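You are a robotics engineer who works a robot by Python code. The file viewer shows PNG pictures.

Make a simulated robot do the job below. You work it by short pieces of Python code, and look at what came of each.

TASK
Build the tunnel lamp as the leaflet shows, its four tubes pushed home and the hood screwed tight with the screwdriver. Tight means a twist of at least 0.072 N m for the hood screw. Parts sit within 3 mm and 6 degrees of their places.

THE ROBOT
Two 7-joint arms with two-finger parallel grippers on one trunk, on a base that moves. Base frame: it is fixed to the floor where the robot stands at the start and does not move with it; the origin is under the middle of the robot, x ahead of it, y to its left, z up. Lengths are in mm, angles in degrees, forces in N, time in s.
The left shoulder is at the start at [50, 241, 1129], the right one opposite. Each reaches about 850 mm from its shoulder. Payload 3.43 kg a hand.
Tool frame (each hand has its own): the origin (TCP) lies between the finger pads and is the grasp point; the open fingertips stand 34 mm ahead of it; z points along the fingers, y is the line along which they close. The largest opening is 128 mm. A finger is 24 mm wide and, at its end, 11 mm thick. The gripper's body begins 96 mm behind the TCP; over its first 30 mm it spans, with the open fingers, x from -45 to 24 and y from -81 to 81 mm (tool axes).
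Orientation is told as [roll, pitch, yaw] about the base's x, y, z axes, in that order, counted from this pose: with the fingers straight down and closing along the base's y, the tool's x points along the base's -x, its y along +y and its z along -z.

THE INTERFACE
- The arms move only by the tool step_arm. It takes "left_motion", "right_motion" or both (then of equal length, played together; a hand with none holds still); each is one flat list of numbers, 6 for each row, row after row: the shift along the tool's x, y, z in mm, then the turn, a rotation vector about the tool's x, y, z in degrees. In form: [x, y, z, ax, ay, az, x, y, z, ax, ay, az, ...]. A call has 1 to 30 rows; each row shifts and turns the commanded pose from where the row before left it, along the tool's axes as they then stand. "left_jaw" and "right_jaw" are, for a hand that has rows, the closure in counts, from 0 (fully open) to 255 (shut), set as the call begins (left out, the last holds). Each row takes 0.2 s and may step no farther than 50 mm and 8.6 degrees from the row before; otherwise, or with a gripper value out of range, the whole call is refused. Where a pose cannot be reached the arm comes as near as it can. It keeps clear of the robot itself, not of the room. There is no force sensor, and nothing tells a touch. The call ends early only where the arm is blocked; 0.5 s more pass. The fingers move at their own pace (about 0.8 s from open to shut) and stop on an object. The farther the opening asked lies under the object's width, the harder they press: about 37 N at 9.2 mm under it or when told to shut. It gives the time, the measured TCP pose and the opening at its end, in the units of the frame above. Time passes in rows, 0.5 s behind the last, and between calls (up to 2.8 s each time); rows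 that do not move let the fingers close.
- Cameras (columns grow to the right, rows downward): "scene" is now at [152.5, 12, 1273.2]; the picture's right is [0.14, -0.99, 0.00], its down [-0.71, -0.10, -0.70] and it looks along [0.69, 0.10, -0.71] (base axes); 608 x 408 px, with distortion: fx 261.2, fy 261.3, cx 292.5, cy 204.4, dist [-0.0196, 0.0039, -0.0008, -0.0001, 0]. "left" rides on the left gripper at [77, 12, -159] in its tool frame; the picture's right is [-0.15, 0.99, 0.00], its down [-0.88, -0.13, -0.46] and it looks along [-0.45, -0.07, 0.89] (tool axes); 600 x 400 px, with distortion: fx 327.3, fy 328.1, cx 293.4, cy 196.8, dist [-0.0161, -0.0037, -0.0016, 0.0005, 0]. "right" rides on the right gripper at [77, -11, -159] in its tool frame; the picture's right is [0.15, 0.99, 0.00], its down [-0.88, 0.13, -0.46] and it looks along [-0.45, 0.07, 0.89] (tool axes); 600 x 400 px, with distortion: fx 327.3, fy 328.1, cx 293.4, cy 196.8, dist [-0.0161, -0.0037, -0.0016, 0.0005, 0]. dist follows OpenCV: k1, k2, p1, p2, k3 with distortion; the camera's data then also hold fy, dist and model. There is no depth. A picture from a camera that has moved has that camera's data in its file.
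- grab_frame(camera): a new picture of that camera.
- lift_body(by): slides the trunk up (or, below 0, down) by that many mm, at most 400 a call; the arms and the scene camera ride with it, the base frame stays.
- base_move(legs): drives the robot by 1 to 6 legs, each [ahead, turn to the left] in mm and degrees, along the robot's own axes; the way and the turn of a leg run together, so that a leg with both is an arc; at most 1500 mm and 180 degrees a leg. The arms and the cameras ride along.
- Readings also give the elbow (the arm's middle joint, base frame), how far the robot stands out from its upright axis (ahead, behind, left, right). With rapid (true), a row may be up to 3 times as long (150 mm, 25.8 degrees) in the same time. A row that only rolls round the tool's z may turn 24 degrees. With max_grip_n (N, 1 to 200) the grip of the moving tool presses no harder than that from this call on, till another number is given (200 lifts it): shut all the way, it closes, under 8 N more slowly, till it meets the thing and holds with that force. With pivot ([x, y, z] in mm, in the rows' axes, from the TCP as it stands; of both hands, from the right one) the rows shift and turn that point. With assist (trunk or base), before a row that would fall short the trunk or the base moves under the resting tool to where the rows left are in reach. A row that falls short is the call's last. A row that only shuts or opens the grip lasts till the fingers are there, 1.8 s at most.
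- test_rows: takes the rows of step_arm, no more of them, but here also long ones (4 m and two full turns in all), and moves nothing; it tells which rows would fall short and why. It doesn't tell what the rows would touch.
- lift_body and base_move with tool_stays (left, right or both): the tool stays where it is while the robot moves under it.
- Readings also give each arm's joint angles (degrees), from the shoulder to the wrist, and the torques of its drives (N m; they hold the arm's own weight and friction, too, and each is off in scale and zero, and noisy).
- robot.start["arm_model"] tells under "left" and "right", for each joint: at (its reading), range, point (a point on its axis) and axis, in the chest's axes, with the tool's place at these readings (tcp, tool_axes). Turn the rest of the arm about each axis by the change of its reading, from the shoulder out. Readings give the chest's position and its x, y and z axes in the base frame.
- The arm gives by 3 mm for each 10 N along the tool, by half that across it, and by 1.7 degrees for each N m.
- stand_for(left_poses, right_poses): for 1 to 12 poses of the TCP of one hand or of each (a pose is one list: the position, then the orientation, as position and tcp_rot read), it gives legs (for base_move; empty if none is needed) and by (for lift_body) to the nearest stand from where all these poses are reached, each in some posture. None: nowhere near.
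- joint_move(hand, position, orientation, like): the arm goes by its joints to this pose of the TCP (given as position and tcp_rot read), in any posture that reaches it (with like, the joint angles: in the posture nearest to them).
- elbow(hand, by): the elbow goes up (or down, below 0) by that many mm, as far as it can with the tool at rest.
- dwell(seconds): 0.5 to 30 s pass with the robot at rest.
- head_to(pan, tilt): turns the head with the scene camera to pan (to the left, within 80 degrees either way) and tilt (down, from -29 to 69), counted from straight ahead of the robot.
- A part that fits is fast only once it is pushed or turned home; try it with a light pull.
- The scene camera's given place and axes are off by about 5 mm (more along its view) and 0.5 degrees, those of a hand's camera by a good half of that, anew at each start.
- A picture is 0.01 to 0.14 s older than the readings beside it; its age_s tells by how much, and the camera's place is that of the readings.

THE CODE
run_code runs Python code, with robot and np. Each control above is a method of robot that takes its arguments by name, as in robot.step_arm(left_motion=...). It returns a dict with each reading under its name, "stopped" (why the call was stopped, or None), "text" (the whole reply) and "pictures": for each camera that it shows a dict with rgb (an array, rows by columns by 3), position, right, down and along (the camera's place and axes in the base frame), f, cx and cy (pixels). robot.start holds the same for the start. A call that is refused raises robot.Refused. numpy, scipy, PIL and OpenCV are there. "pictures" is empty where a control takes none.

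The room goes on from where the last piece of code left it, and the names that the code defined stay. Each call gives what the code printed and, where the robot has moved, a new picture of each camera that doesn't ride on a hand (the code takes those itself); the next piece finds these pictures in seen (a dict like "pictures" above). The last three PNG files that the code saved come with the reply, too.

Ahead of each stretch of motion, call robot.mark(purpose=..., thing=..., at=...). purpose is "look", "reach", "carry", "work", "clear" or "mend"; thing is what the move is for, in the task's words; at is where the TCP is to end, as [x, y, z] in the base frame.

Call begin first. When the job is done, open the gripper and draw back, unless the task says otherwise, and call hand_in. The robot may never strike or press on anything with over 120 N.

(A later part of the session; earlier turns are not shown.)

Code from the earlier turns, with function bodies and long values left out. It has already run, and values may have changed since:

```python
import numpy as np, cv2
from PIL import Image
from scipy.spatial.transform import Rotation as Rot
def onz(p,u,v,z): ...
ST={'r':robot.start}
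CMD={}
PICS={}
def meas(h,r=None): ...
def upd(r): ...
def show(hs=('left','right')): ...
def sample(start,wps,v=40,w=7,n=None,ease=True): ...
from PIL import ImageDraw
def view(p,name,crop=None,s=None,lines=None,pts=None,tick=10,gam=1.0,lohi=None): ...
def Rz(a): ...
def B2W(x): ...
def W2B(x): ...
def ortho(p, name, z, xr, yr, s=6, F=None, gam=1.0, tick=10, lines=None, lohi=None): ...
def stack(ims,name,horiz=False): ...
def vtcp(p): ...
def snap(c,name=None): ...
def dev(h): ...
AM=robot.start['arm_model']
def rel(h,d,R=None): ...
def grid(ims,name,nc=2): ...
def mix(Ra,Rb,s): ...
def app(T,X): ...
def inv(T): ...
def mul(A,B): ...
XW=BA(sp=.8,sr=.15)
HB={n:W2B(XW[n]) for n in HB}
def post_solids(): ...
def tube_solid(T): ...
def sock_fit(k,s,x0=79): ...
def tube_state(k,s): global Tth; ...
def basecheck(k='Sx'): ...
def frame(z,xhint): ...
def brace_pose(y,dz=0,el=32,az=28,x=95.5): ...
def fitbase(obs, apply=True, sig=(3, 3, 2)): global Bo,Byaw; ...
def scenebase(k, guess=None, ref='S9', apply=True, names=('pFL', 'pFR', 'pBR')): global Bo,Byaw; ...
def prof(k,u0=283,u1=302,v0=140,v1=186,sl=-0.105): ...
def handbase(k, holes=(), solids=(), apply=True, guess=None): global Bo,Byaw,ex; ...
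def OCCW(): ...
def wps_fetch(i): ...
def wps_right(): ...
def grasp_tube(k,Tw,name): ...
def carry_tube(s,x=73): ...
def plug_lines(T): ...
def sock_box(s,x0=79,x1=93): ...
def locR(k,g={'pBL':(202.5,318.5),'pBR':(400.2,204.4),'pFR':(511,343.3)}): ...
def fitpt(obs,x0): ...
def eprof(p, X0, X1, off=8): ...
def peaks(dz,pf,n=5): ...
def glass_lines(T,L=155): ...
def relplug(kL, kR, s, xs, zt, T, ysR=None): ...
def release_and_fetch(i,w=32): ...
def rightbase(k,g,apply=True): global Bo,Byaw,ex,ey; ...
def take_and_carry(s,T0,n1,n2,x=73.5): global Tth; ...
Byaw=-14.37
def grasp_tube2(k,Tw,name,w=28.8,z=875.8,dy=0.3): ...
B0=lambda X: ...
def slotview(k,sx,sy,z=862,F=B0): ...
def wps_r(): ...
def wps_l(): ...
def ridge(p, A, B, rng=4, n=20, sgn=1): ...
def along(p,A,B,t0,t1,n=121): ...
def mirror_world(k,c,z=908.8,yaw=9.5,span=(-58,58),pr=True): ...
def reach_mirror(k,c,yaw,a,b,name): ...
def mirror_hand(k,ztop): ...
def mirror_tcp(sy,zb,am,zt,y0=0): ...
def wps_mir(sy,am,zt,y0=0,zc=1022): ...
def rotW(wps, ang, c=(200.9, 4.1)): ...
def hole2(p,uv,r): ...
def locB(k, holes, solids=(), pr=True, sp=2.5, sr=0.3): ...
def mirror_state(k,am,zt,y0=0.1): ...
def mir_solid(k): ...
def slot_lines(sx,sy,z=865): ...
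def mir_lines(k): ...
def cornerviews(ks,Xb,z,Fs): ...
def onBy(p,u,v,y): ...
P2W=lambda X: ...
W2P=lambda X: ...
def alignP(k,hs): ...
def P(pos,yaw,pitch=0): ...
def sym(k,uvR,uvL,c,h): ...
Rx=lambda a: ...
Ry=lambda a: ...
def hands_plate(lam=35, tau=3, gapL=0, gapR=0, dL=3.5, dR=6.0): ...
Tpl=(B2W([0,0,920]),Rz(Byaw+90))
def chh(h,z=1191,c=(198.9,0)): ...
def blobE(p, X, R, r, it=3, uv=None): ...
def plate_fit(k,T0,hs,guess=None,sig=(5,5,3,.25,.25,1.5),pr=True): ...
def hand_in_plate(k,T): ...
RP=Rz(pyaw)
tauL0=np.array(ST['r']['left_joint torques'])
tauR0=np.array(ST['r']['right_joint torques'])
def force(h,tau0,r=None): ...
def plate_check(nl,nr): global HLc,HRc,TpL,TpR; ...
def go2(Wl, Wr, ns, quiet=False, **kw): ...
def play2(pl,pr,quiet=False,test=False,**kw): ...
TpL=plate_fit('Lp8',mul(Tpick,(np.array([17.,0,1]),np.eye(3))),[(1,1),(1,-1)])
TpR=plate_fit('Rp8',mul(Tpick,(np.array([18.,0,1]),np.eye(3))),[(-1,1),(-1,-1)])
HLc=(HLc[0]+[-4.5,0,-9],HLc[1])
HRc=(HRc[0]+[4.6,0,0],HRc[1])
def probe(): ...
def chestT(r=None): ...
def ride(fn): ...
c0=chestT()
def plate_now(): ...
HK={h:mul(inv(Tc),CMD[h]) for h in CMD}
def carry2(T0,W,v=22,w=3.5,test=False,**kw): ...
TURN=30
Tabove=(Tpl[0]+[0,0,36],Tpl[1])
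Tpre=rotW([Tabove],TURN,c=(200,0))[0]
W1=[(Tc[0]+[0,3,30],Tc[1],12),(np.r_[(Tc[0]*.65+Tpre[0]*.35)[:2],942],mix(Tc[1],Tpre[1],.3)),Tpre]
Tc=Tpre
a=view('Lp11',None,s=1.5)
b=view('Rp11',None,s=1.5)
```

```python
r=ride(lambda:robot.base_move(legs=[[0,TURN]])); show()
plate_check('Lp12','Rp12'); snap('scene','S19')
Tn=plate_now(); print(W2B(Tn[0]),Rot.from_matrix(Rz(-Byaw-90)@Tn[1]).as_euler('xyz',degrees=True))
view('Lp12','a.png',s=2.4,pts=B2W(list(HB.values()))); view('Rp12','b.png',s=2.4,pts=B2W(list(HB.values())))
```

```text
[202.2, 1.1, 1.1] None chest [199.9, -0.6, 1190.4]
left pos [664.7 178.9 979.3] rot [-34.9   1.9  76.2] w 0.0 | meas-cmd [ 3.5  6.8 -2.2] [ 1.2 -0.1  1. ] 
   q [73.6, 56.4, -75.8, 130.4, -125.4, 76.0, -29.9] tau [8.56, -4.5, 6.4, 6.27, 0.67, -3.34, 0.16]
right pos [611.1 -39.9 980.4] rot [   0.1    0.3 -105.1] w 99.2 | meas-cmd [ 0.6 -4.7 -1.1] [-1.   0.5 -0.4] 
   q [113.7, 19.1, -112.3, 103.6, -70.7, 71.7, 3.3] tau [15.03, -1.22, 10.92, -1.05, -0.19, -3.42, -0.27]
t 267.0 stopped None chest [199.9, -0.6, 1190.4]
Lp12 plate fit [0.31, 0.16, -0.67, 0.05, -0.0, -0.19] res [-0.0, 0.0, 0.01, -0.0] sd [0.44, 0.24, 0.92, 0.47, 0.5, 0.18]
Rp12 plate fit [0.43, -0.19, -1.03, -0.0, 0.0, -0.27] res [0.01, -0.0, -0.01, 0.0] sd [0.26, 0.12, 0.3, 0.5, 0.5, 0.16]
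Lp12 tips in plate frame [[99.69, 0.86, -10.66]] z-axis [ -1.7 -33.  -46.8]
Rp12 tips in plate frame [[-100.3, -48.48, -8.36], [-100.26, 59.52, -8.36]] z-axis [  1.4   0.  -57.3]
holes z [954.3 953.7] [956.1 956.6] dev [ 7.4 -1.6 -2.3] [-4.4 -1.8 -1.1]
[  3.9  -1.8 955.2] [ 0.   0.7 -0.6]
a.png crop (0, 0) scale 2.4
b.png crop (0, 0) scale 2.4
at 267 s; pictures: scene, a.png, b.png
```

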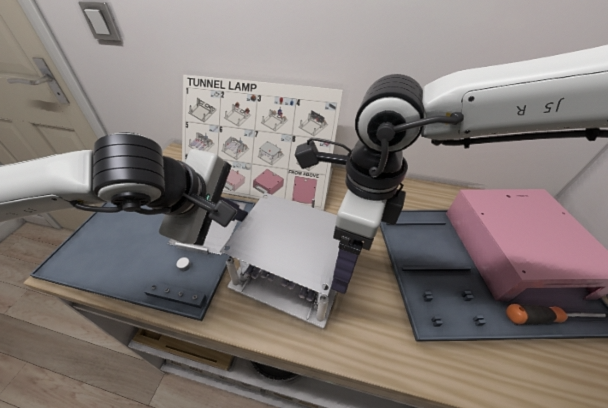

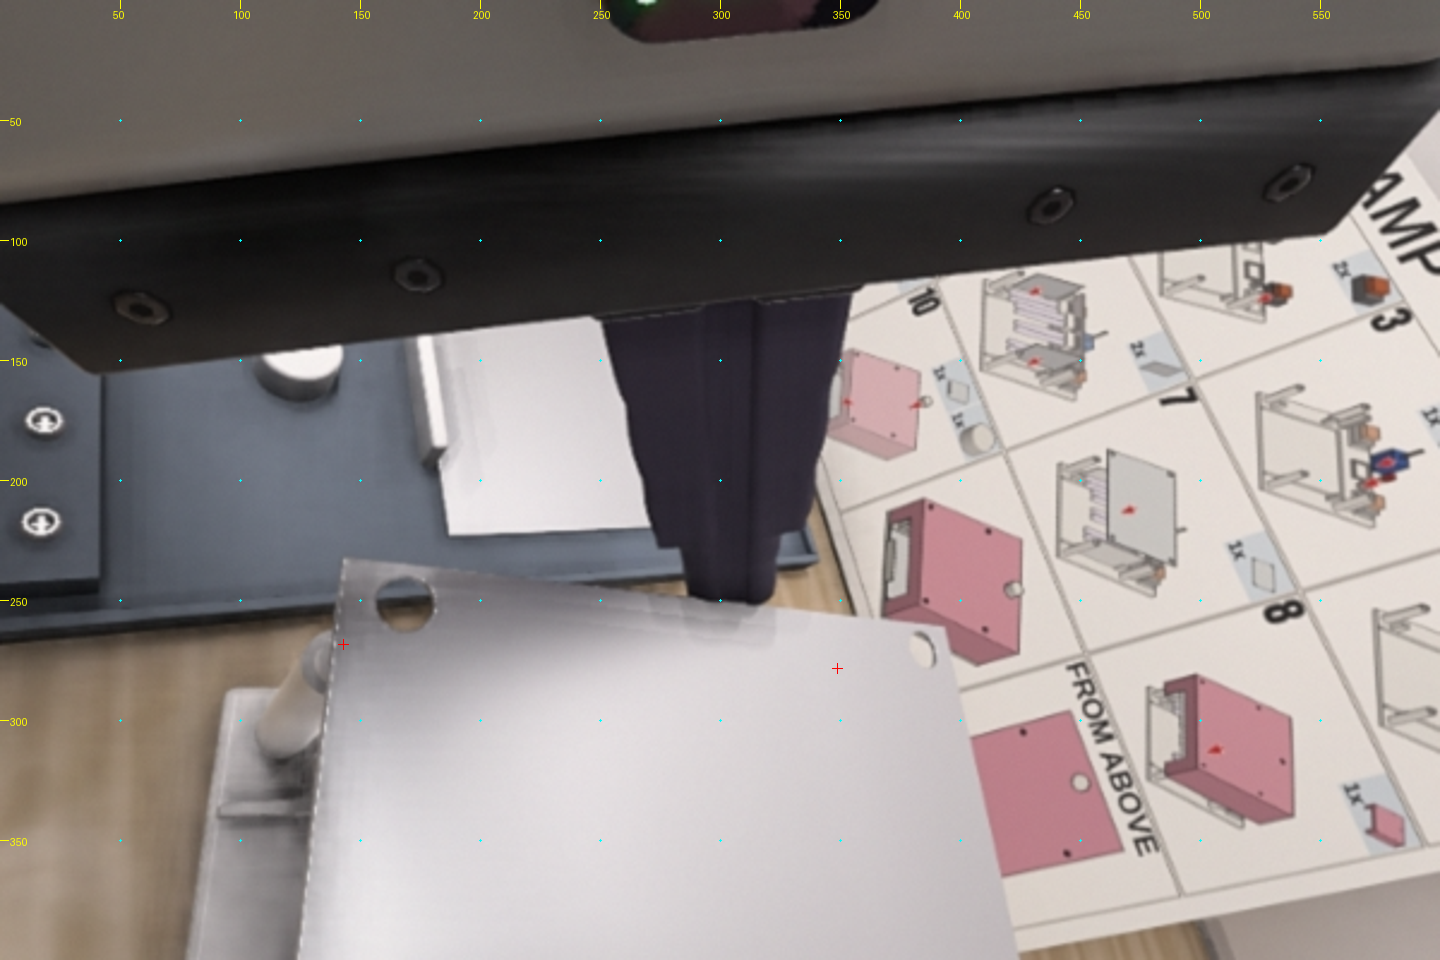

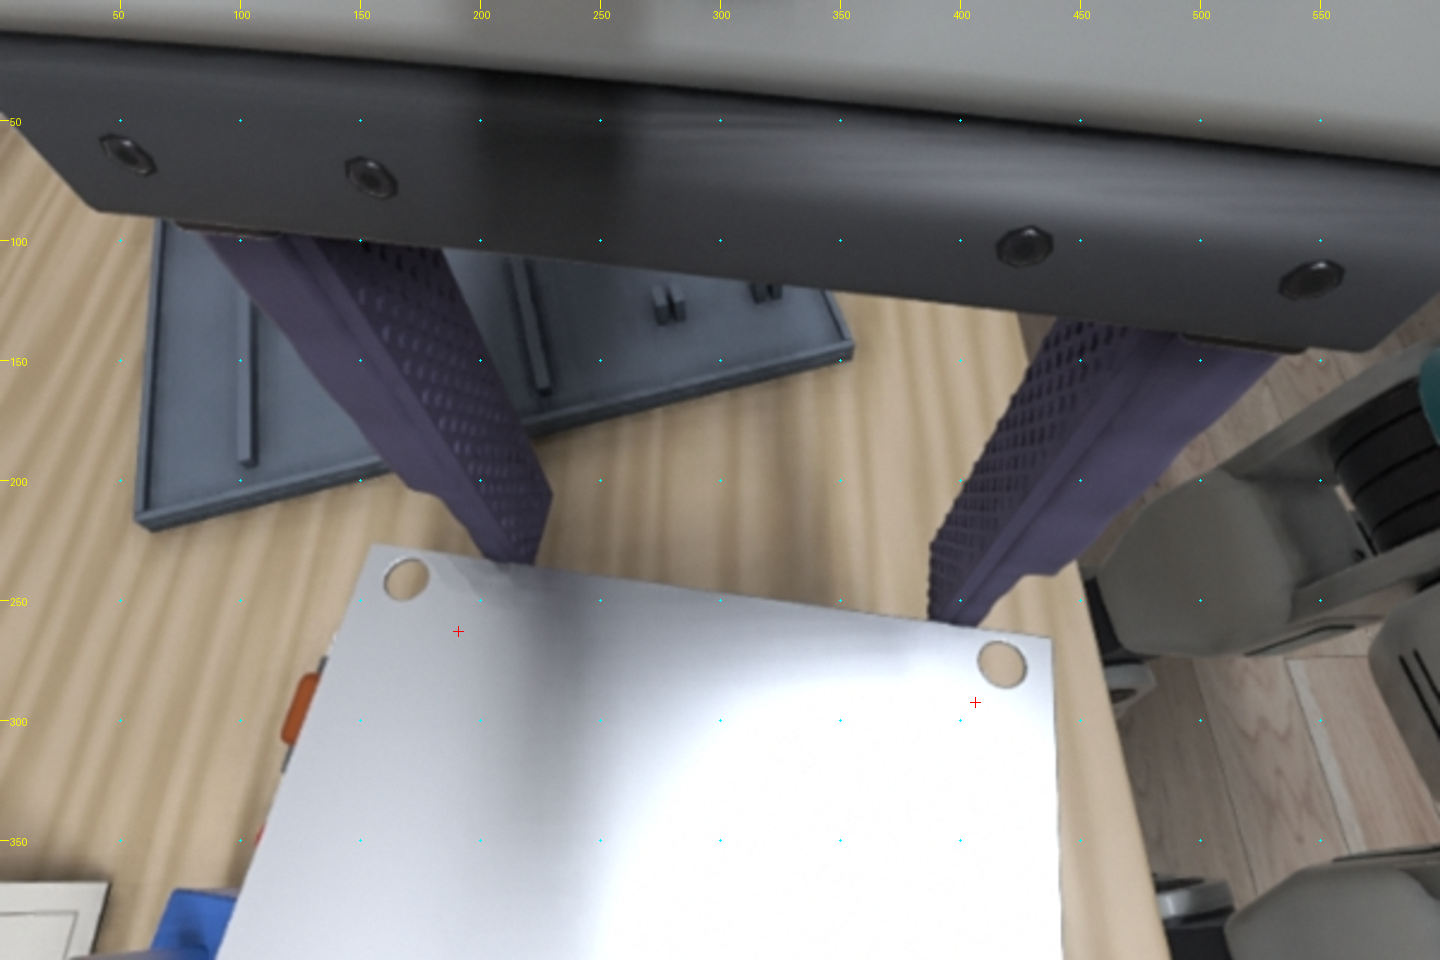

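```python
def shift2(D,mid=None,v=8,w=1.0,n=None):
    # move both commanded poses by the world transform D (optionally by way of mid)
    W=[mul(d,Tn) for d in ([mid] if mid is not None else [])+[D]]
    Ps=sample(Tn,W,v,w,n=n); HKl=mul(inv(Tn),CMD['left']); HKr=mul(inv(Tn),CMD['right'])
    return play2([mul(T,HKl) for T in Ps],[mul(T,HKr) for T in Ps])
Tg=(B2W([0,-0.5,928.5]),Rz(Byaw+90+0.2)); Tm=(Tg[0]+[0,0,14],Tg[1])
shift2(mul(Tg,inv(Tn)),mul(Tm,inv(Tn)),v=7)
plate_check('Lp13','Rp13'); snap('scene','S20')
Tn=plate_now(); print(W2B(Tn[0]),Rot.from_matrix(Rz(-Byaw-90)@Tn[1]).as_euler('xyz',degrees=True))
def holeviews(nl,nr,name='a.png'):
    ims=[]
    for k,T,hs in ((nl,TpL,[(1,1),(1,-1)]),(nr,TpR,[(-1,1),(-1,-1)])):
        for a,b in hs:
            c=W2B(app(T,[a*92,b*72,.75])); z=c[2]
            im=ortho(k,None,z,(c[0]-10,c[0]+10),(c[1]-10,c[1]+10),s=22,F=B2W,tick=2,gam=.9); ImageDraw.Draw(im).text((150,25),k+' '+str(np.round(c,1)),fill=(255,0,255)); ims.append(im)
            print(k,'hole',np.round(c,2),'ray slope',np.round((W2B(PICS[k]['position'])-c)[:2]/(PICS[k]['position'][2]-z),3))
    grid([ims[1],ims[3],ims[0],ims[2]],name,nc=2)
holeviews('Lp13','Rp13')
```

```text
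left pos [659.4 180.9 953.8] rot [-34.9   1.5  77. ] w 0.0 | meas-cmd [ 3.3  6.7 -2.4] [0.8 0.  1. ] 
   q [70.3, 56.7, -77.7, 131.1, -130.6, 74.7, -27.8] tau [7.84, -3.81, 6.13, 6.8, 0.52, -3.3, 0.08]
right pos [608.8 -36.6 952.6] rot [  -0.1    1.  -104.3] w 99.2 | meas-cmd [ 0.3 -2.8 -0.9] [-1.   0.7 -0.4] 
   q [110.8, 18.8, -114.1, 104.4, -74.0, 68.5, 4.1] tau [14.9, -1.52, 10.09, -1.47, -0.3, -3.14, -0.19]
t 268.6 stopped None chest [199.8, -0.2, 1190.4]
Lp13 plate fit [-0.72, -0.61, 2.83, -0.15, 0.0, -0.07] res [0.01, 0.0, -0.02, 0.0] sd [0.43, 0.25, 0.91, 0.47, 0.5, 0.18]
Rp13 plate fit [0.35, 0.19, 0.77, -0.01, 0.0, -0.0] res [-0.0, -0.0, 0.0, 0.0] sd [0.26, 0.12, 0.3, 0.5, 0.5, 0.16]
Lp13 tips in plate frame [[100.38, 0.35, -13.51]] z-axis [ -1.6 -32.9 -46.9]
Rp13 tips in plate frame [[-100.56, -48.19, -9.14], [-100.52, 59.81, -9.12]] z-axis [  1.4   0.  -57.3]
holes z [933.  932.8] [929.7 929.4] dev [ 7.3 -1.5 -2.6] [-2.6 -1.  -0.8]
[ -0.4  -0.4 931.2] [ 0.1 -1.   0. ]
Lp13 hole [-72.4  91.7 933.8] ray slope [-0.2 -0.4]
Lp13 hole [ 71.6  91.4 933.5] ray slope [-1.2 -0.4]
Rp13 hole [-72.4 -92.6 930.4] ray slope [0.3 0.3]
Rp13 hole [ 71.6 -92.  930.2] ray slope [-0.5  0.3]
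at 269 s; pictures: scene, a.png
```

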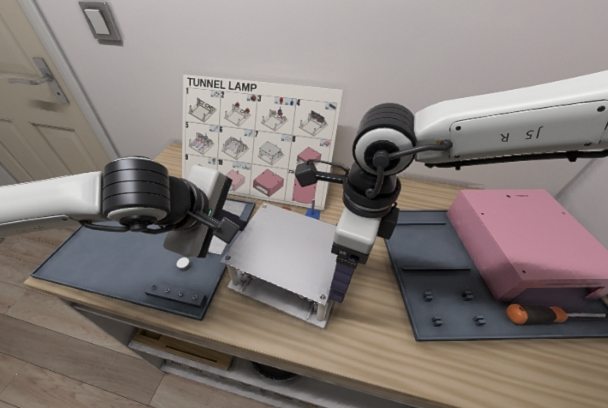

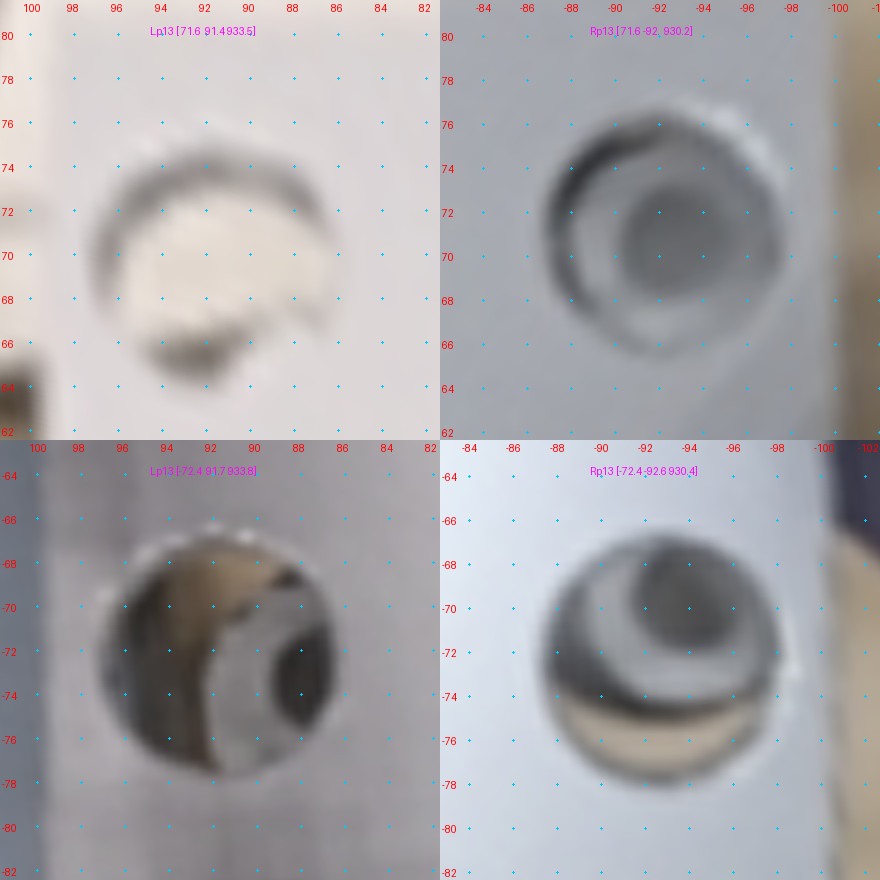

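```python
def adj2(dx,dy,dyaw,dzl,dzr,pitch=0,n=2,then=None):
    # small correction of both hands about the lamp's centre (base frame B)
    c=B2W([0,0,928]); R=Rz(Byaw)@Rz(dyaw)@Ry(pitch)@Rz(-Byaw); W={}
    for h,dz in (('left',dzl),('right',dzr)):
        p,Q=CMD[h]; W[h]=[(c+R@(p-c)+Rz(Byaw)@[dx,dy,dz],R@Q)]
        if then: W[h].append((W[h][0][0]+[0,0,then[0]],W[h][0][1]))
    return go2(W['left'],W['right'],[n]+([then[1]] if then else []))
adj2(0.7,-1.7,0.3,-3.3,-1.0)
HLp=(HLc[0]+[-0.5,0.3,2.5],HLc[1]); HRp=HRc
def look2(nl,nr):
    global TpL,TpR
    snap('left',nl); snap('right',nr); TpL=mul(vtcp(nl),inv(HLp)); TpR=mul(vtcp(nr),inv(HRp)); holeviews(nl,nr)
np.set_printoptions(precision=2,suppress=True)
look2('Lp14','Rp14')
```

```text
left pos [658.4 180.2 949.8] rot [-34.9   1.5  76.9] w 0.0 | meas-cmd [ 2.6  7.8 -3.1] [0.8 0.  0.6] 
   q [69.8, 56.5, -78.0, 130.9, -131.2, 74.4, -27.7] tau [7.91, -2.43, 6.17, 6.47, 0.45, -2.9, 0.05]
right pos [609.2 -39.2 951.2] rot [   0.     1.2 -104. ] w 99.2 | meas-cmd [-0.1 -3.4 -1.3] [-0.8  0.5 -0.4] 
   q [110.8, 19.3, -114.2, 104.8, -74.4, 68.2, 3.8] tau [14.22, -0.96, 9.75, -1.42, -0.23, -2.66, -0.17]
t 269.5 stopped None chest [199.9, -0.3, 1190.4]
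Lp14 hole [-73.48  90.15 927.81] ray slope [-0.23 -0.36]
Lp14 hole [ 70.52  89.51 927.57] ray slope [-1.18 -0.35]
Rp14 hole [-71.34 -94.91 928.6 ] ray slope [0.3  0.29]
Rp14 hole [ 72.65 -93.85 928.59] ray slope [-0.49  0.28]
at 269 s; pictures: scene, a.png
```

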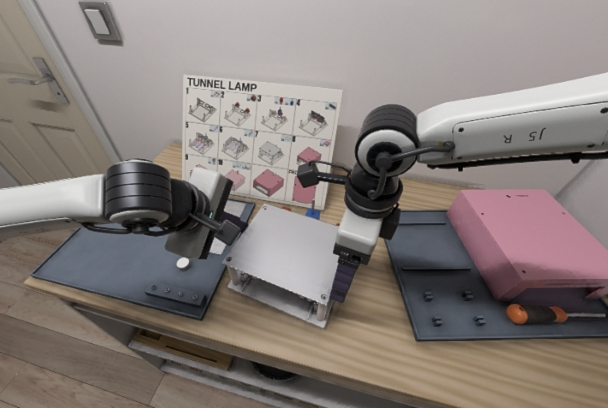

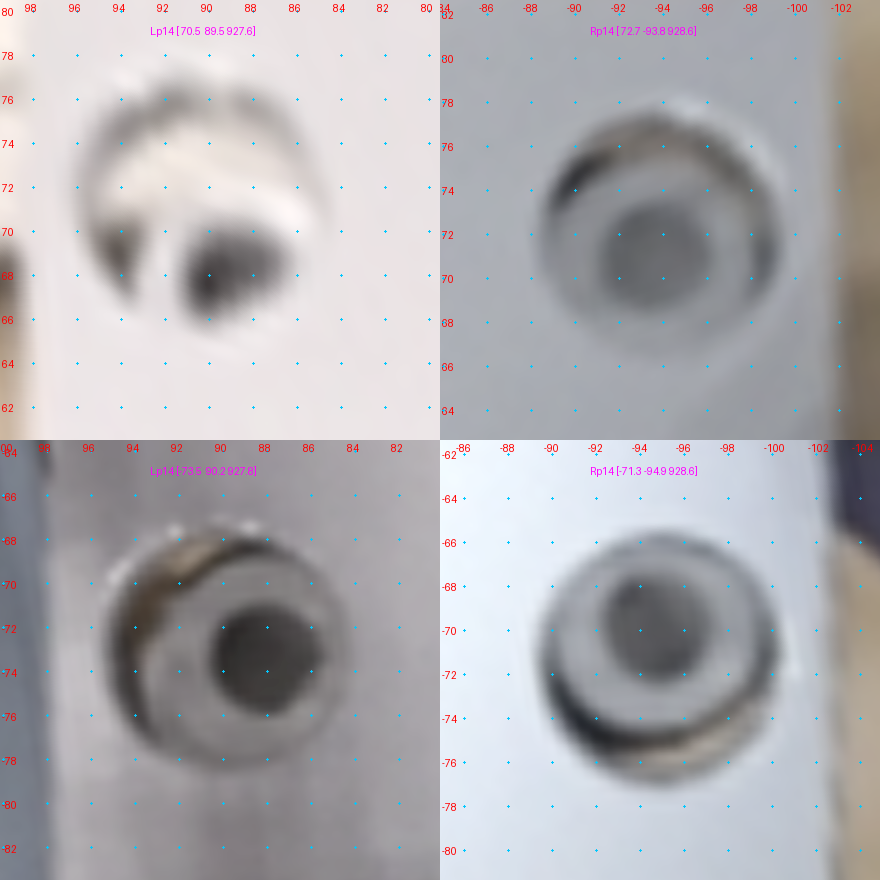

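```python
adj2(0.25,-0.4,0.03,-0.5,-0.5,n=1,then=(-6.5,4))
look2('Lp15','Rp15'); print(dev('left'),dev('right'))
snap('scene','S21'); view('S21','b.png',crop=(215,195,365,335),s=6)
```

```text
left pos [659.2 179.1 943.5] rot [-35.1   1.6  77.3] w 0.0 | meas-cmd [ 3.3   7.1  -2.36] [ 0.7  -0.15  0.96] 
   q [68.9, 56.3, -78.5, 130.9, -132.8, 74.1, -27.0] tau [7.26, -4.19, 5.56, 7.39, 0.8, -3.21, 0.02]
right pos [610.6 -40.8 944.5] rot [  -0.2    1.  -103.9] w 99.3 | meas-cmd [ 1.11 -4.51 -0.98] [-0.93  0.76 -0.34] 
   q [110.0, 19.1, -114.6, 104.3, -74.9, 67.9, 3.2] tau [14.44, -0.93, 10.08, -1.75, -0.3, -3.1, -0.13]
t 270.9 stopped None chest [199.9, -0.3, 1190.3]
Lp15 hole [-71.99  90.78 921.83] ray slope [-0.23 -0.36]
Lp15 hole [ 72.01  90.88 922.22] ray slope [-1.19 -0.36]
Rp15 hole [-68.97 -94.12 921.93] ray slope [0.3  0.29]
Rp15 hole [ 75.02 -92.   921.25] ray slope [-0.49  0.28]
[ 3.3   7.1  -2.36] [ 1.11 -4.51 -0.98]
b.png crop (215, 195) scale 6
at 271 s; pictures: scene, a.png, b.png
```

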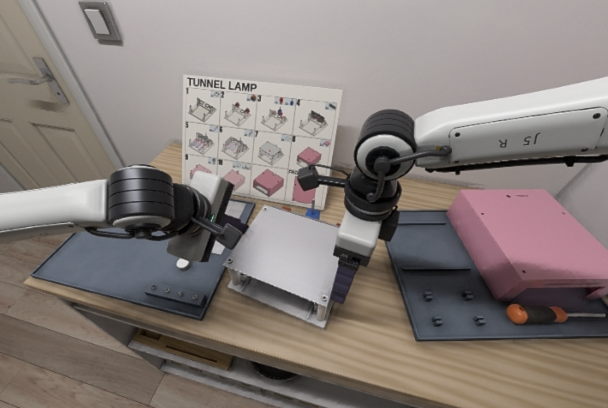

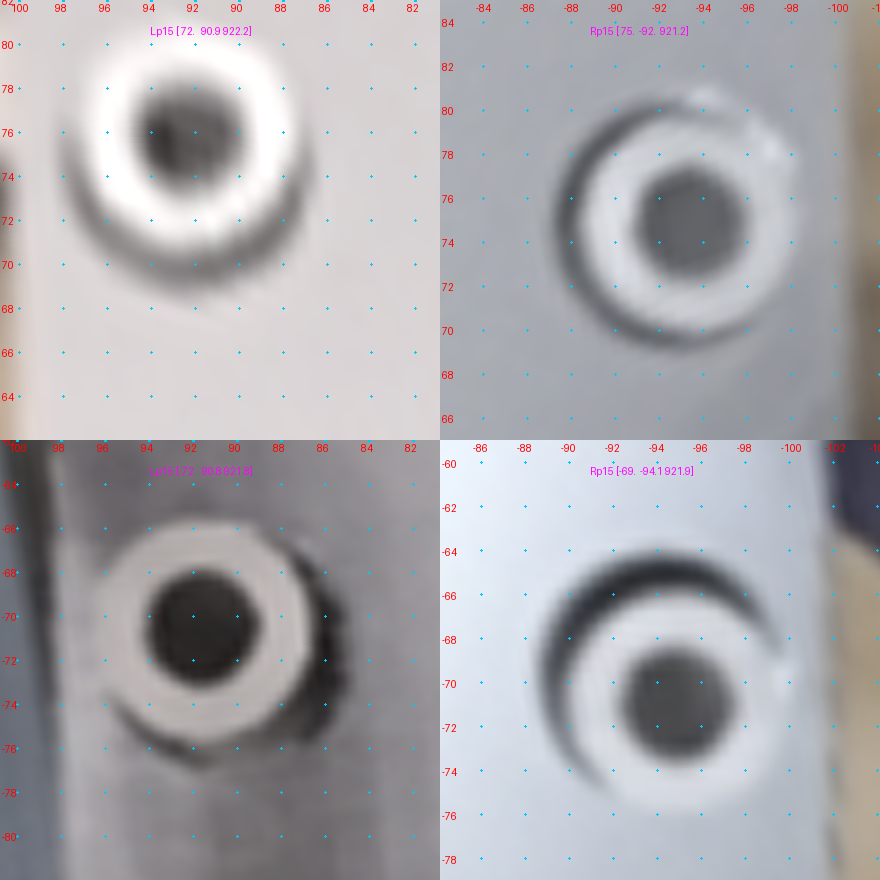

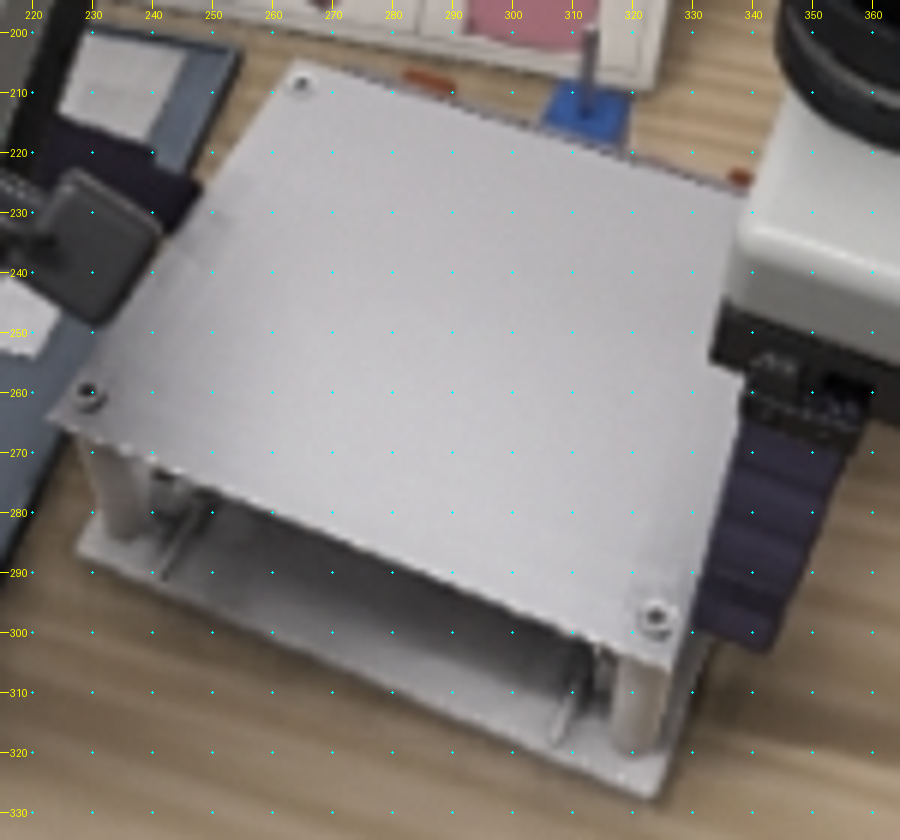

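```python
p=PICS['Lp1']; print('table rear right',onz(p,505,247,836),onz(p,598,216,836),onz(p,360,150,836))
p=PICS['R2b']; print('table right edge',[onz(p,*uv,836) for uv in ((467,140),(465,250),(464,395))])
print('shelf floor?',[onz(p,*uv,0) for uv in ((470,345),(470,380),(560,398))])
p=PICS['Rm1']; print('table front right',onz(p,490,140,836),onz(p,440,398,836)); 
view('R2b','a.png',crop=(380,110,600,400),s=3.4,gam=.8)
view('S21','b.png',crop=(380,0,608,400),s=2.6,gam=.8)
view('Rp11','c.png',s=2.4,gam=.7)
```

```text
table rear right [ 971.55 -591.45  836.  ] [ 1221.66 -1222.17   836.  ] [1011.92 -321.69  836.  ]
table right edge [array([ 961.16, -609.36,  836.  ]), array([ 752.87, -591.  ,  836.  ]), array([ 562.53, -577.58,  836.  ])]
shelf floor? [array([ 730.12, -965.76,    0.  ]), array([ 614.32, -957.94,    0.  ]), array([  601.26, -1267.67,     0.  ])]
table front right [ 432.65 -453.8   836.  ] [ 453.54 -200.85  836.  ]
a.png crop (380, 110) scale 3.4
b.png crop (380, 0) scale 2.6
c.png crop (0, 0) scale 2.4
at 271 s; pictures: a.png, b.png, c.png
```

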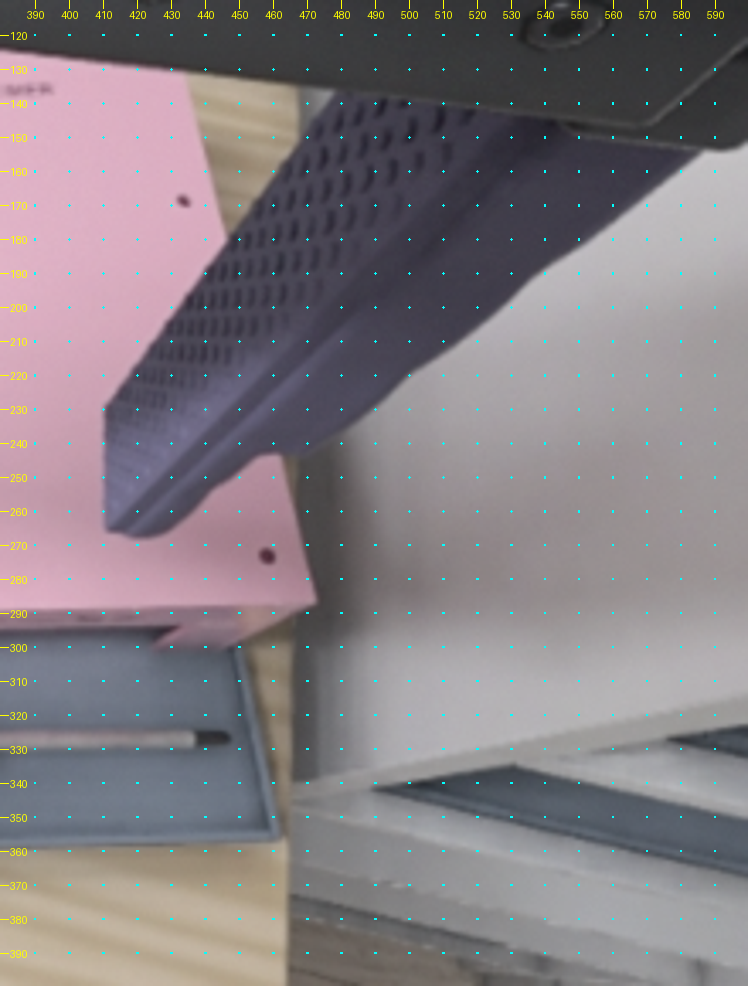

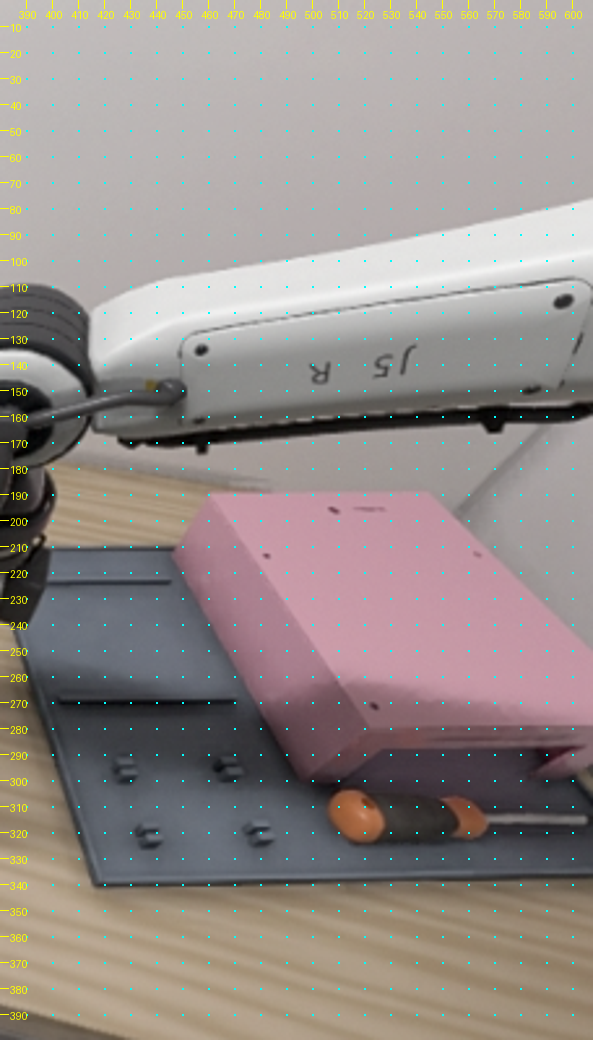

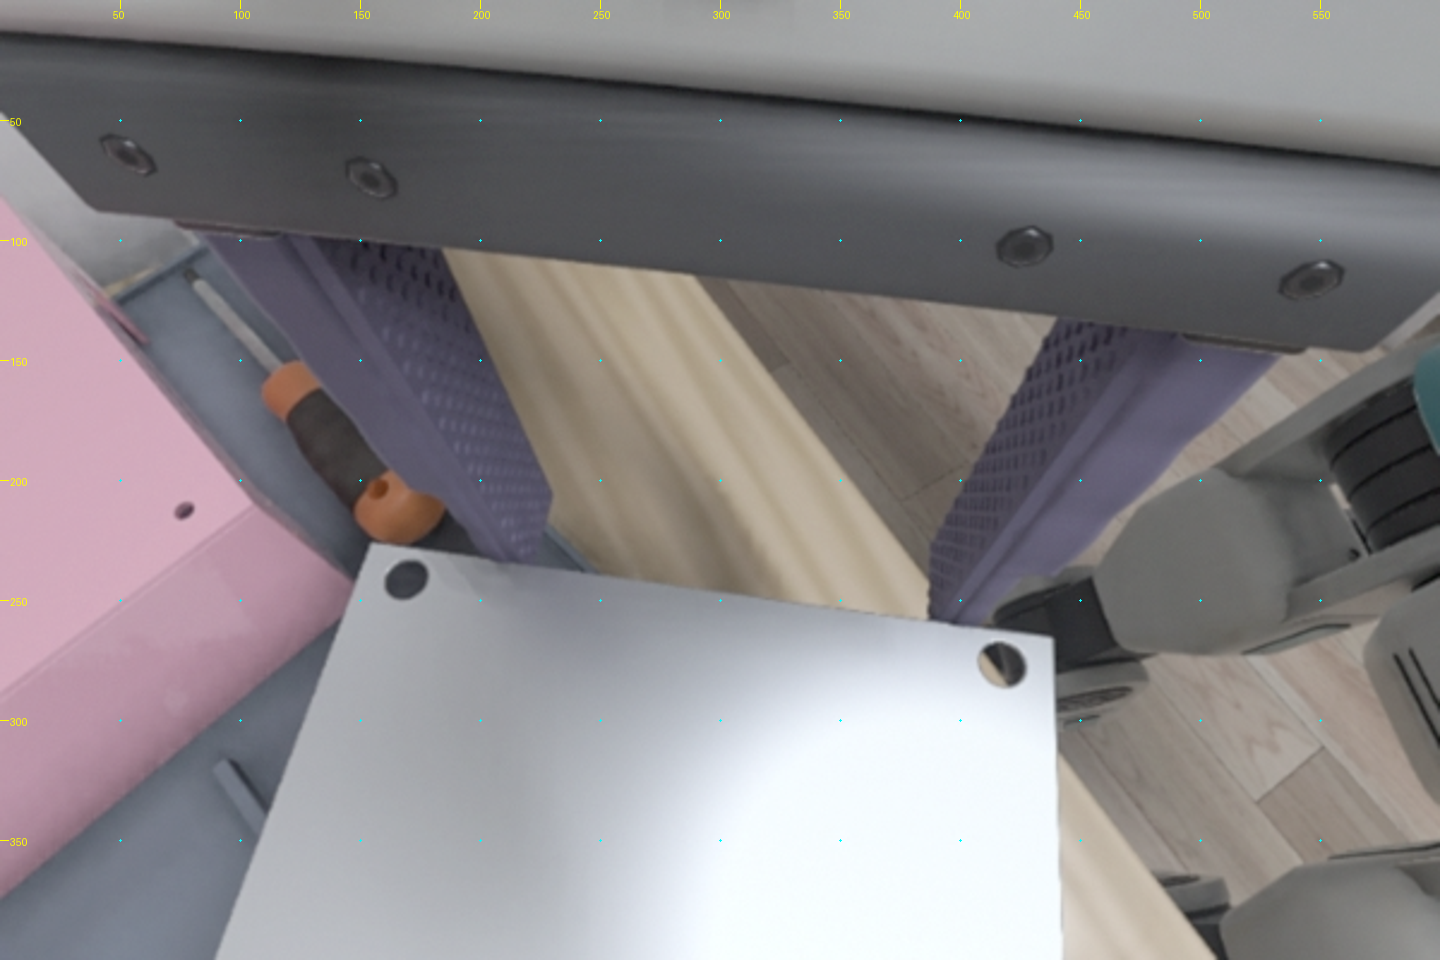

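```python
import inspect
show(); print(list(PICS.keys())); print(XW)
print(AM['left']['range'],AM['right']['range'])
```

```text
left pos [659.2 179.1 943.5] rot [-35.1   1.6  77.3] w 0.0 | meas-cmd [ 3.3   7.1  -2.36] [ 0.7  -0.15  0.96] 
   q [68.9, 56.3, -78.5, 130.9, -132.8, 74.1, -27.0] tau [7.26, -4.19, 5.56, 7.39, 0.8, -3.21, 0.02]
right pos [610.6 -40.8 944.5] rot [  -0.2    1.  -103.9] w 99.3 | meas-cmd [ 1.11 -4.51 -0.98] [-0.93  0.76 -0.34] 
   q [110.0, 19.1, -114.6, 104.3, -74.9, 67.9, 3.2] tau [14.44, -0.93, 10.08, -1.75, -0.3, -3.1, -0.13]
t 270.9 stopped None chest [199.9, -0.3, 1190.3]
['S0', 'L0', 'R0', 'S1', 'L1', 'R1', 'Lleaf1', 'R2', 'Lleaf2', 'Lleaf3', 'S2', 'R2b', 'La1', 'La2', 'La3', 'La4', 'La5', 'La6', 'La7', 'La8', 'La9', 'La9b', 'La10', 'S3', 'Lb1', 'S4', 'Lb1b', 'Lb2', 'Lb3', 'Lb4', 'S5', 'Lb5', 'Lc1', 'S6', 'Lc2', 'Lc3', 'Lc4', 'Lc5', 'Lc6', 'Lc7', 'Lc8', 'Lc9', 'Lc10', 'Ld1', 'Ld2', 'Ld3', 'Ld4', 'Ld5', 'Ld6', 'Le1', 'S7', 'Le2', 'Le3', 'Le4', 'S8', 'Le5', 'Le6', 'Le7', 'Lf1', 'S9', 'Lf2', 'Lf3', 'Lf4', 'Lf5', 'Lf6', 'Sx', 'Lf7', 'Rb1', 'S10', 'S11', 'Lh0', 'Rh0', 'Lh1', 'Rh1', 'Lh2', 'Rh2', 'Lh3', 'Rh3', 'Lh4', 'Rh4', 'Lh5', 'Rh5', 'Lh6', 'S12', 'Li1', 'Ri1', 'Li2', 'Li3', 'Li4', 'Ri4', 'Li5', 'Ri5', 'Li6', 'Ri6', 'Li7', 'Ri7', 'Li8', 'Ri8', 'Li9', 'Ri9', 'Li10', 'Lj1', 'Rj1', 'S13', 'Lj2', 'Lj3', 'Lj4', 'Rj4', 'Lj5', 'Rj5', 'Lj6', 'Rj6', 'Lj7', 'Rj7', 'Lj8', 'Lk1', 'Rk1', 'Lk2', 'Lk3', 'Lk4', 'Rk4', 'Lk5', 'Lk6', 'Lk7', 'Lk8', 'Rk8', 'S14', 'Lm0', 'Rm1', 'S15', 'Rm2', 'Rm3', 'Rm4', 'Rm5', 'S16', 'Rm6', 'Rm7', 'Rm8', 'Rn1', 'S17', 'Ln1', 'Rn2', 'Rn3', 'Rn4', 'Rn5', 'Rn6', 'Rn7', 'Ln2', 'S18', 'Rn8', 'Lp1', 'Rp1', 'Lp2', 'Rp2', 'Rp3', 'Lp4', 'Rp4', 'Lp5', 'Rp5', 'Lp6', 'Rp6', 'Lp7', 'Rp7', 'Lp8', 'Rp8', 'Lp9', 'Rp9', 'Lp10', 'Rp10', 'Lp11',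 'Rp11', 'Lp12', 'Rp12', 'S19', 'Lp13', 'Rp13', 'S20', 'Lp14', 'Rp14', 'Lp15', 'Rp15', 'S21']
{'pFL': array([583.39, 170.13, 924.27]), 'pFR': array([545.71,  -9.8 , 923.72]), 'pBL': array([724.19, 140.77, 924.18]), 'pBR': array([686.52, -39.33, 924.12]), 'shaft': array([638.67, 567.05, 933.16]), 'tim1': array([620.71, 555.54, 885.83]), 'tim3': array([629.13, 584.47, 885.92]), 'wFL': array([568.87, 517.96, 840.98]), 'wBL': array([642.29, 514.4 , 841.29]), 'wBR': array([633.83, 343.02, 841.42]), 'c1b': array([605.79, 555.76, 857.76]), 'c1top': array([583.29, 565.6 , 871.63]), 'red': array([779.53, 374.73, 867.72]), 'knob': array([615.06, 297.89, 853.06]), 'c2top': array([614.94, 243.36, 871.87]), 'c2a': array([589.03, 239.64, 859.84]), 'c2b': array([624.14, 222.49, 859.72]), 'c2c': array([601.65, 265.17, 860.78]), 's1': array([550.81, 328.9 , 856.02]), 's2': array([548.86, 298.97, 855.77]), 's3': array([546.74, 269.23, 855.99]), 's4': array([544.89, 239.35, 854.82]), 'rk2': array([556.21, 222.63, 848.69]), 'rk3': array([540.84, 344.17, 850.66]), 'trFR': array([655.78, 229.18, 840.84]), 'trBR': array([821.79, 218.16, 841.38]), 'trBL': array([831.44, 353.46, 841.05]), 'trH2': array([653.9 , 256.05, 858.86]), 't4p1': array([661.2 , 407.75, 851.31]), 't4c1': array([674.94, 398.98, 858.07]), 't4e1': array([816.62, 412.01, 853.91]), 't4e2': array([816.75, 397.83, 852.68]), 't1p0': array([683.27, 581.84, 852.13]), 't1p1': array([681.26, 563.85, 851.26]), 'trayFR': array([513.49, 216.44, 834.47]), 'trayBR': array([830.18, 196.18, 840.51]), 'hFL': array([ 655.54, -359.12,  922.25]), 'hBL': array([ 798.16, -335.18,  922.  ]), 'hBR': array([ 828.72, -517.47,  922.01]), 'hT': array([ 869.39, -417.05,  921.43]), 'mBL': array([ 839.18, -147.32,  847.33]), 'mBR': array([ 863.3 , -289.46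,  847.03]), 'mFL': array([ 657.39, -177.75,  847.54]), 'hcFL': array([ 637.53, -349.1 ,  922.56]), 'hcBL': array([ 874.26, -309.26,  922.57]), 'hbFL': array([ 638.11, -350.12,  839.07]), 'm1L': array([ 616.52, -191.84,  908.84]), 'm1R': array([ 636.45, -310.92,  908.79]), 'm2L': array([ 569.29, -199.94,  909.32]), 'tray2FL': array([ 538.35, -178.76,  837.15]), 'tray2BL': array([ 852.47, -127.63,  840.71]), 'lint': array([ 642.28, -377.5 ,  890.83]), 'tim2': array([650.  , 550.86, 883.55]), 'wFR': array([561.05, 346.43, 841.16]), 'trFL2': array([664.7 , 363.89, 840.42]), 't4p0': array([663.08, 426.45, 852.37]), 't2p1': array([678.15, 516.09, 851.56]), 't2p0': array([679.65, 535.23, 851.63]), 't3p0': array([677.03, 489.42, 851.16])}
[[-66.0, 170.0], [-23.0, 147.0], [-147.0, 147.0], [2.0, 144.0], [-164.0, 164.0], [-115.0, 115.0], [-172.0, 172.0]] [[-66.0, 170.0], [-23.0, 147.0], [-147.0, 147.0], [2.0, 144.0], [-164.0, 164.0], [-115.0, 115.0], [-172.0, 172.0]]
at 271 s; pictures: none, as the robot has not moved
```

```python
snap('scene','S22'); snap('left','Lq0'); snap('right','Rq0')
print(PICS['S22']['position'],PICS['S22']['along'])
Image.fromarray(PICS['S22']['rgb']).resize((1216,816),Image.BICUBIC).save('a.png')
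stack([Image.fromarray(PICS['Lq0']['rgb']),Image.fromarray(PICS['Rq0']['rgb'])],'b.png',True)
```

```text
(p, name, z, xr, yr, s=6, F=None, gam=1.0, tick=10, lines=None, lohi=None)
[ 349.38   17.76 1337.85] [ 0.7   0.11 -0.71]
at 271 s; pictures: a.png, b.png
```

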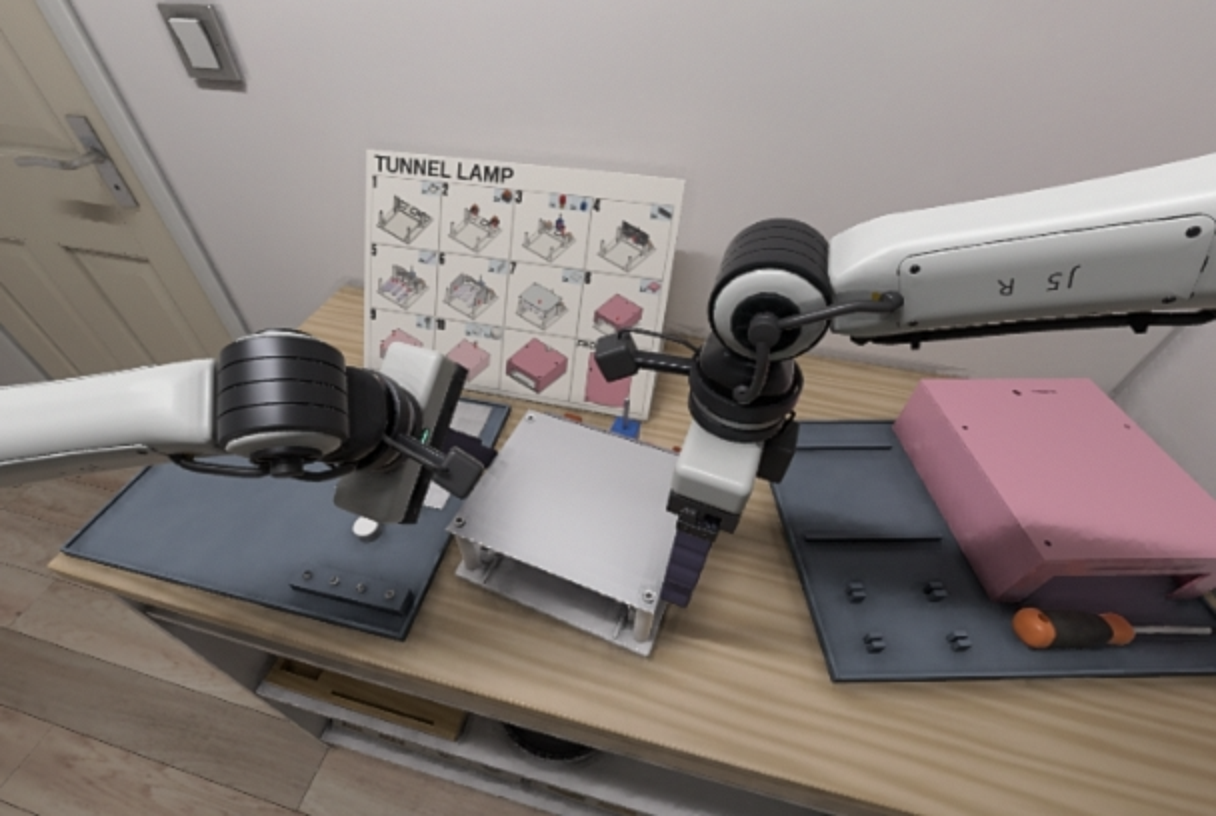

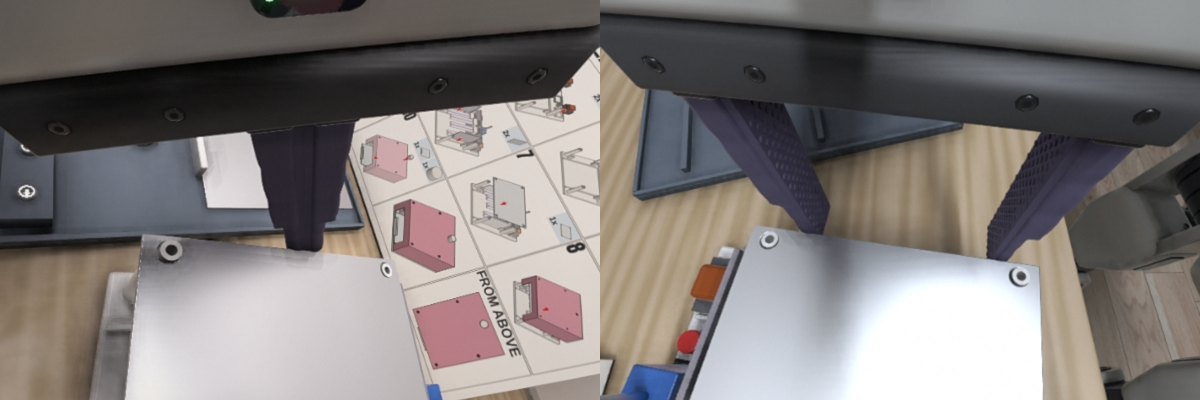

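```python
ey=Rz(Byaw)@[0,1.,0]; ex=Rz(Byaw)@[1.,0,0]
Wl=[rel('left',ey*6+[0,0,-1.5]),rel('left',ey*15+[0,0,-1.0]),rel('left',ey*24+[0,0,15]),rel('left',ey*30+[0,0,45])]
Wr=[rel('right',-ey*4+[0,0,-1.2]),rel('right',-ey*12+[0,0,-1.0]),rel('right',-ey*20+[0,0,15]),rel('right',-ey*26+[0,0,45])]
robot.mark(purpose='clear',thing='top plate',at=Wl[-1][0].tolist())
go2(Wl,Wr,[2,2,1,2])
snap('left','Lq1'); snap('right','Rq1'); snap('scene','S23')
stack([Image.fromarray(PICS['Lq1']['rgb']),Image.fromarray(PICS['Rq1']['rgb'])],'b.png',True)
```

```text
left pos [664.7 200.7 989.7] rot [-35.    2.3  76.5] w 0.0 | meas-cmd [ 1.35 -0.36 -1.16] [0.04 0.11 0.15] 
   q [73.8, 60.7, -73.6, 130.5, -121.8, 74.4, -33.7] tau [8.79, 1.75, 6.24, 0.73, -0.34, -0.38, 0.05]
right pos [603.9 -62.6 992.4] rot [   0.     2.1 -103.5] w 99.2 | meas-cmd [ 0.86 -1.12  1.92] [0.09 0.3  0.06] 
   q [114.9, 25.5, -111.5, 109.0, -71.6, 71.6, 1.6] tau [13.68, 0.98, 5.82, -0.92, -0.06, -0.01, -0.1]
t 273.4 stopped None chest [199.7, -0.4, 1190.4]
at 273 s; pictures: scene, b.png
```

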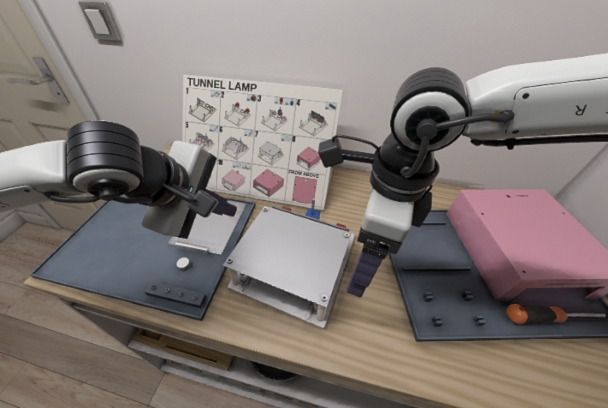

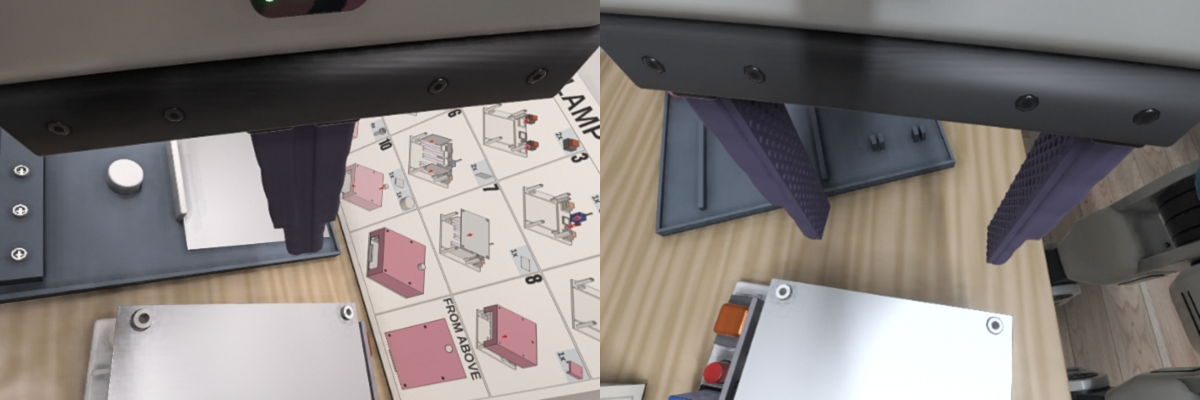

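```python
a=view('Lq1',None,(90,280,400,400),4); b=view('Rq1',None,(130,255,440,375),4); stack([a,b],'a.png')
view('Lq1','b.png',(330,120,600,400),3.6)
view('S23','c.png',(200,180,380,340),6)
```

```text
b.png crop (330, 120) scale 3.6
c.png crop (200, 180) scale 6
at 273 s; pictures: a.png, b.png, c.png
```

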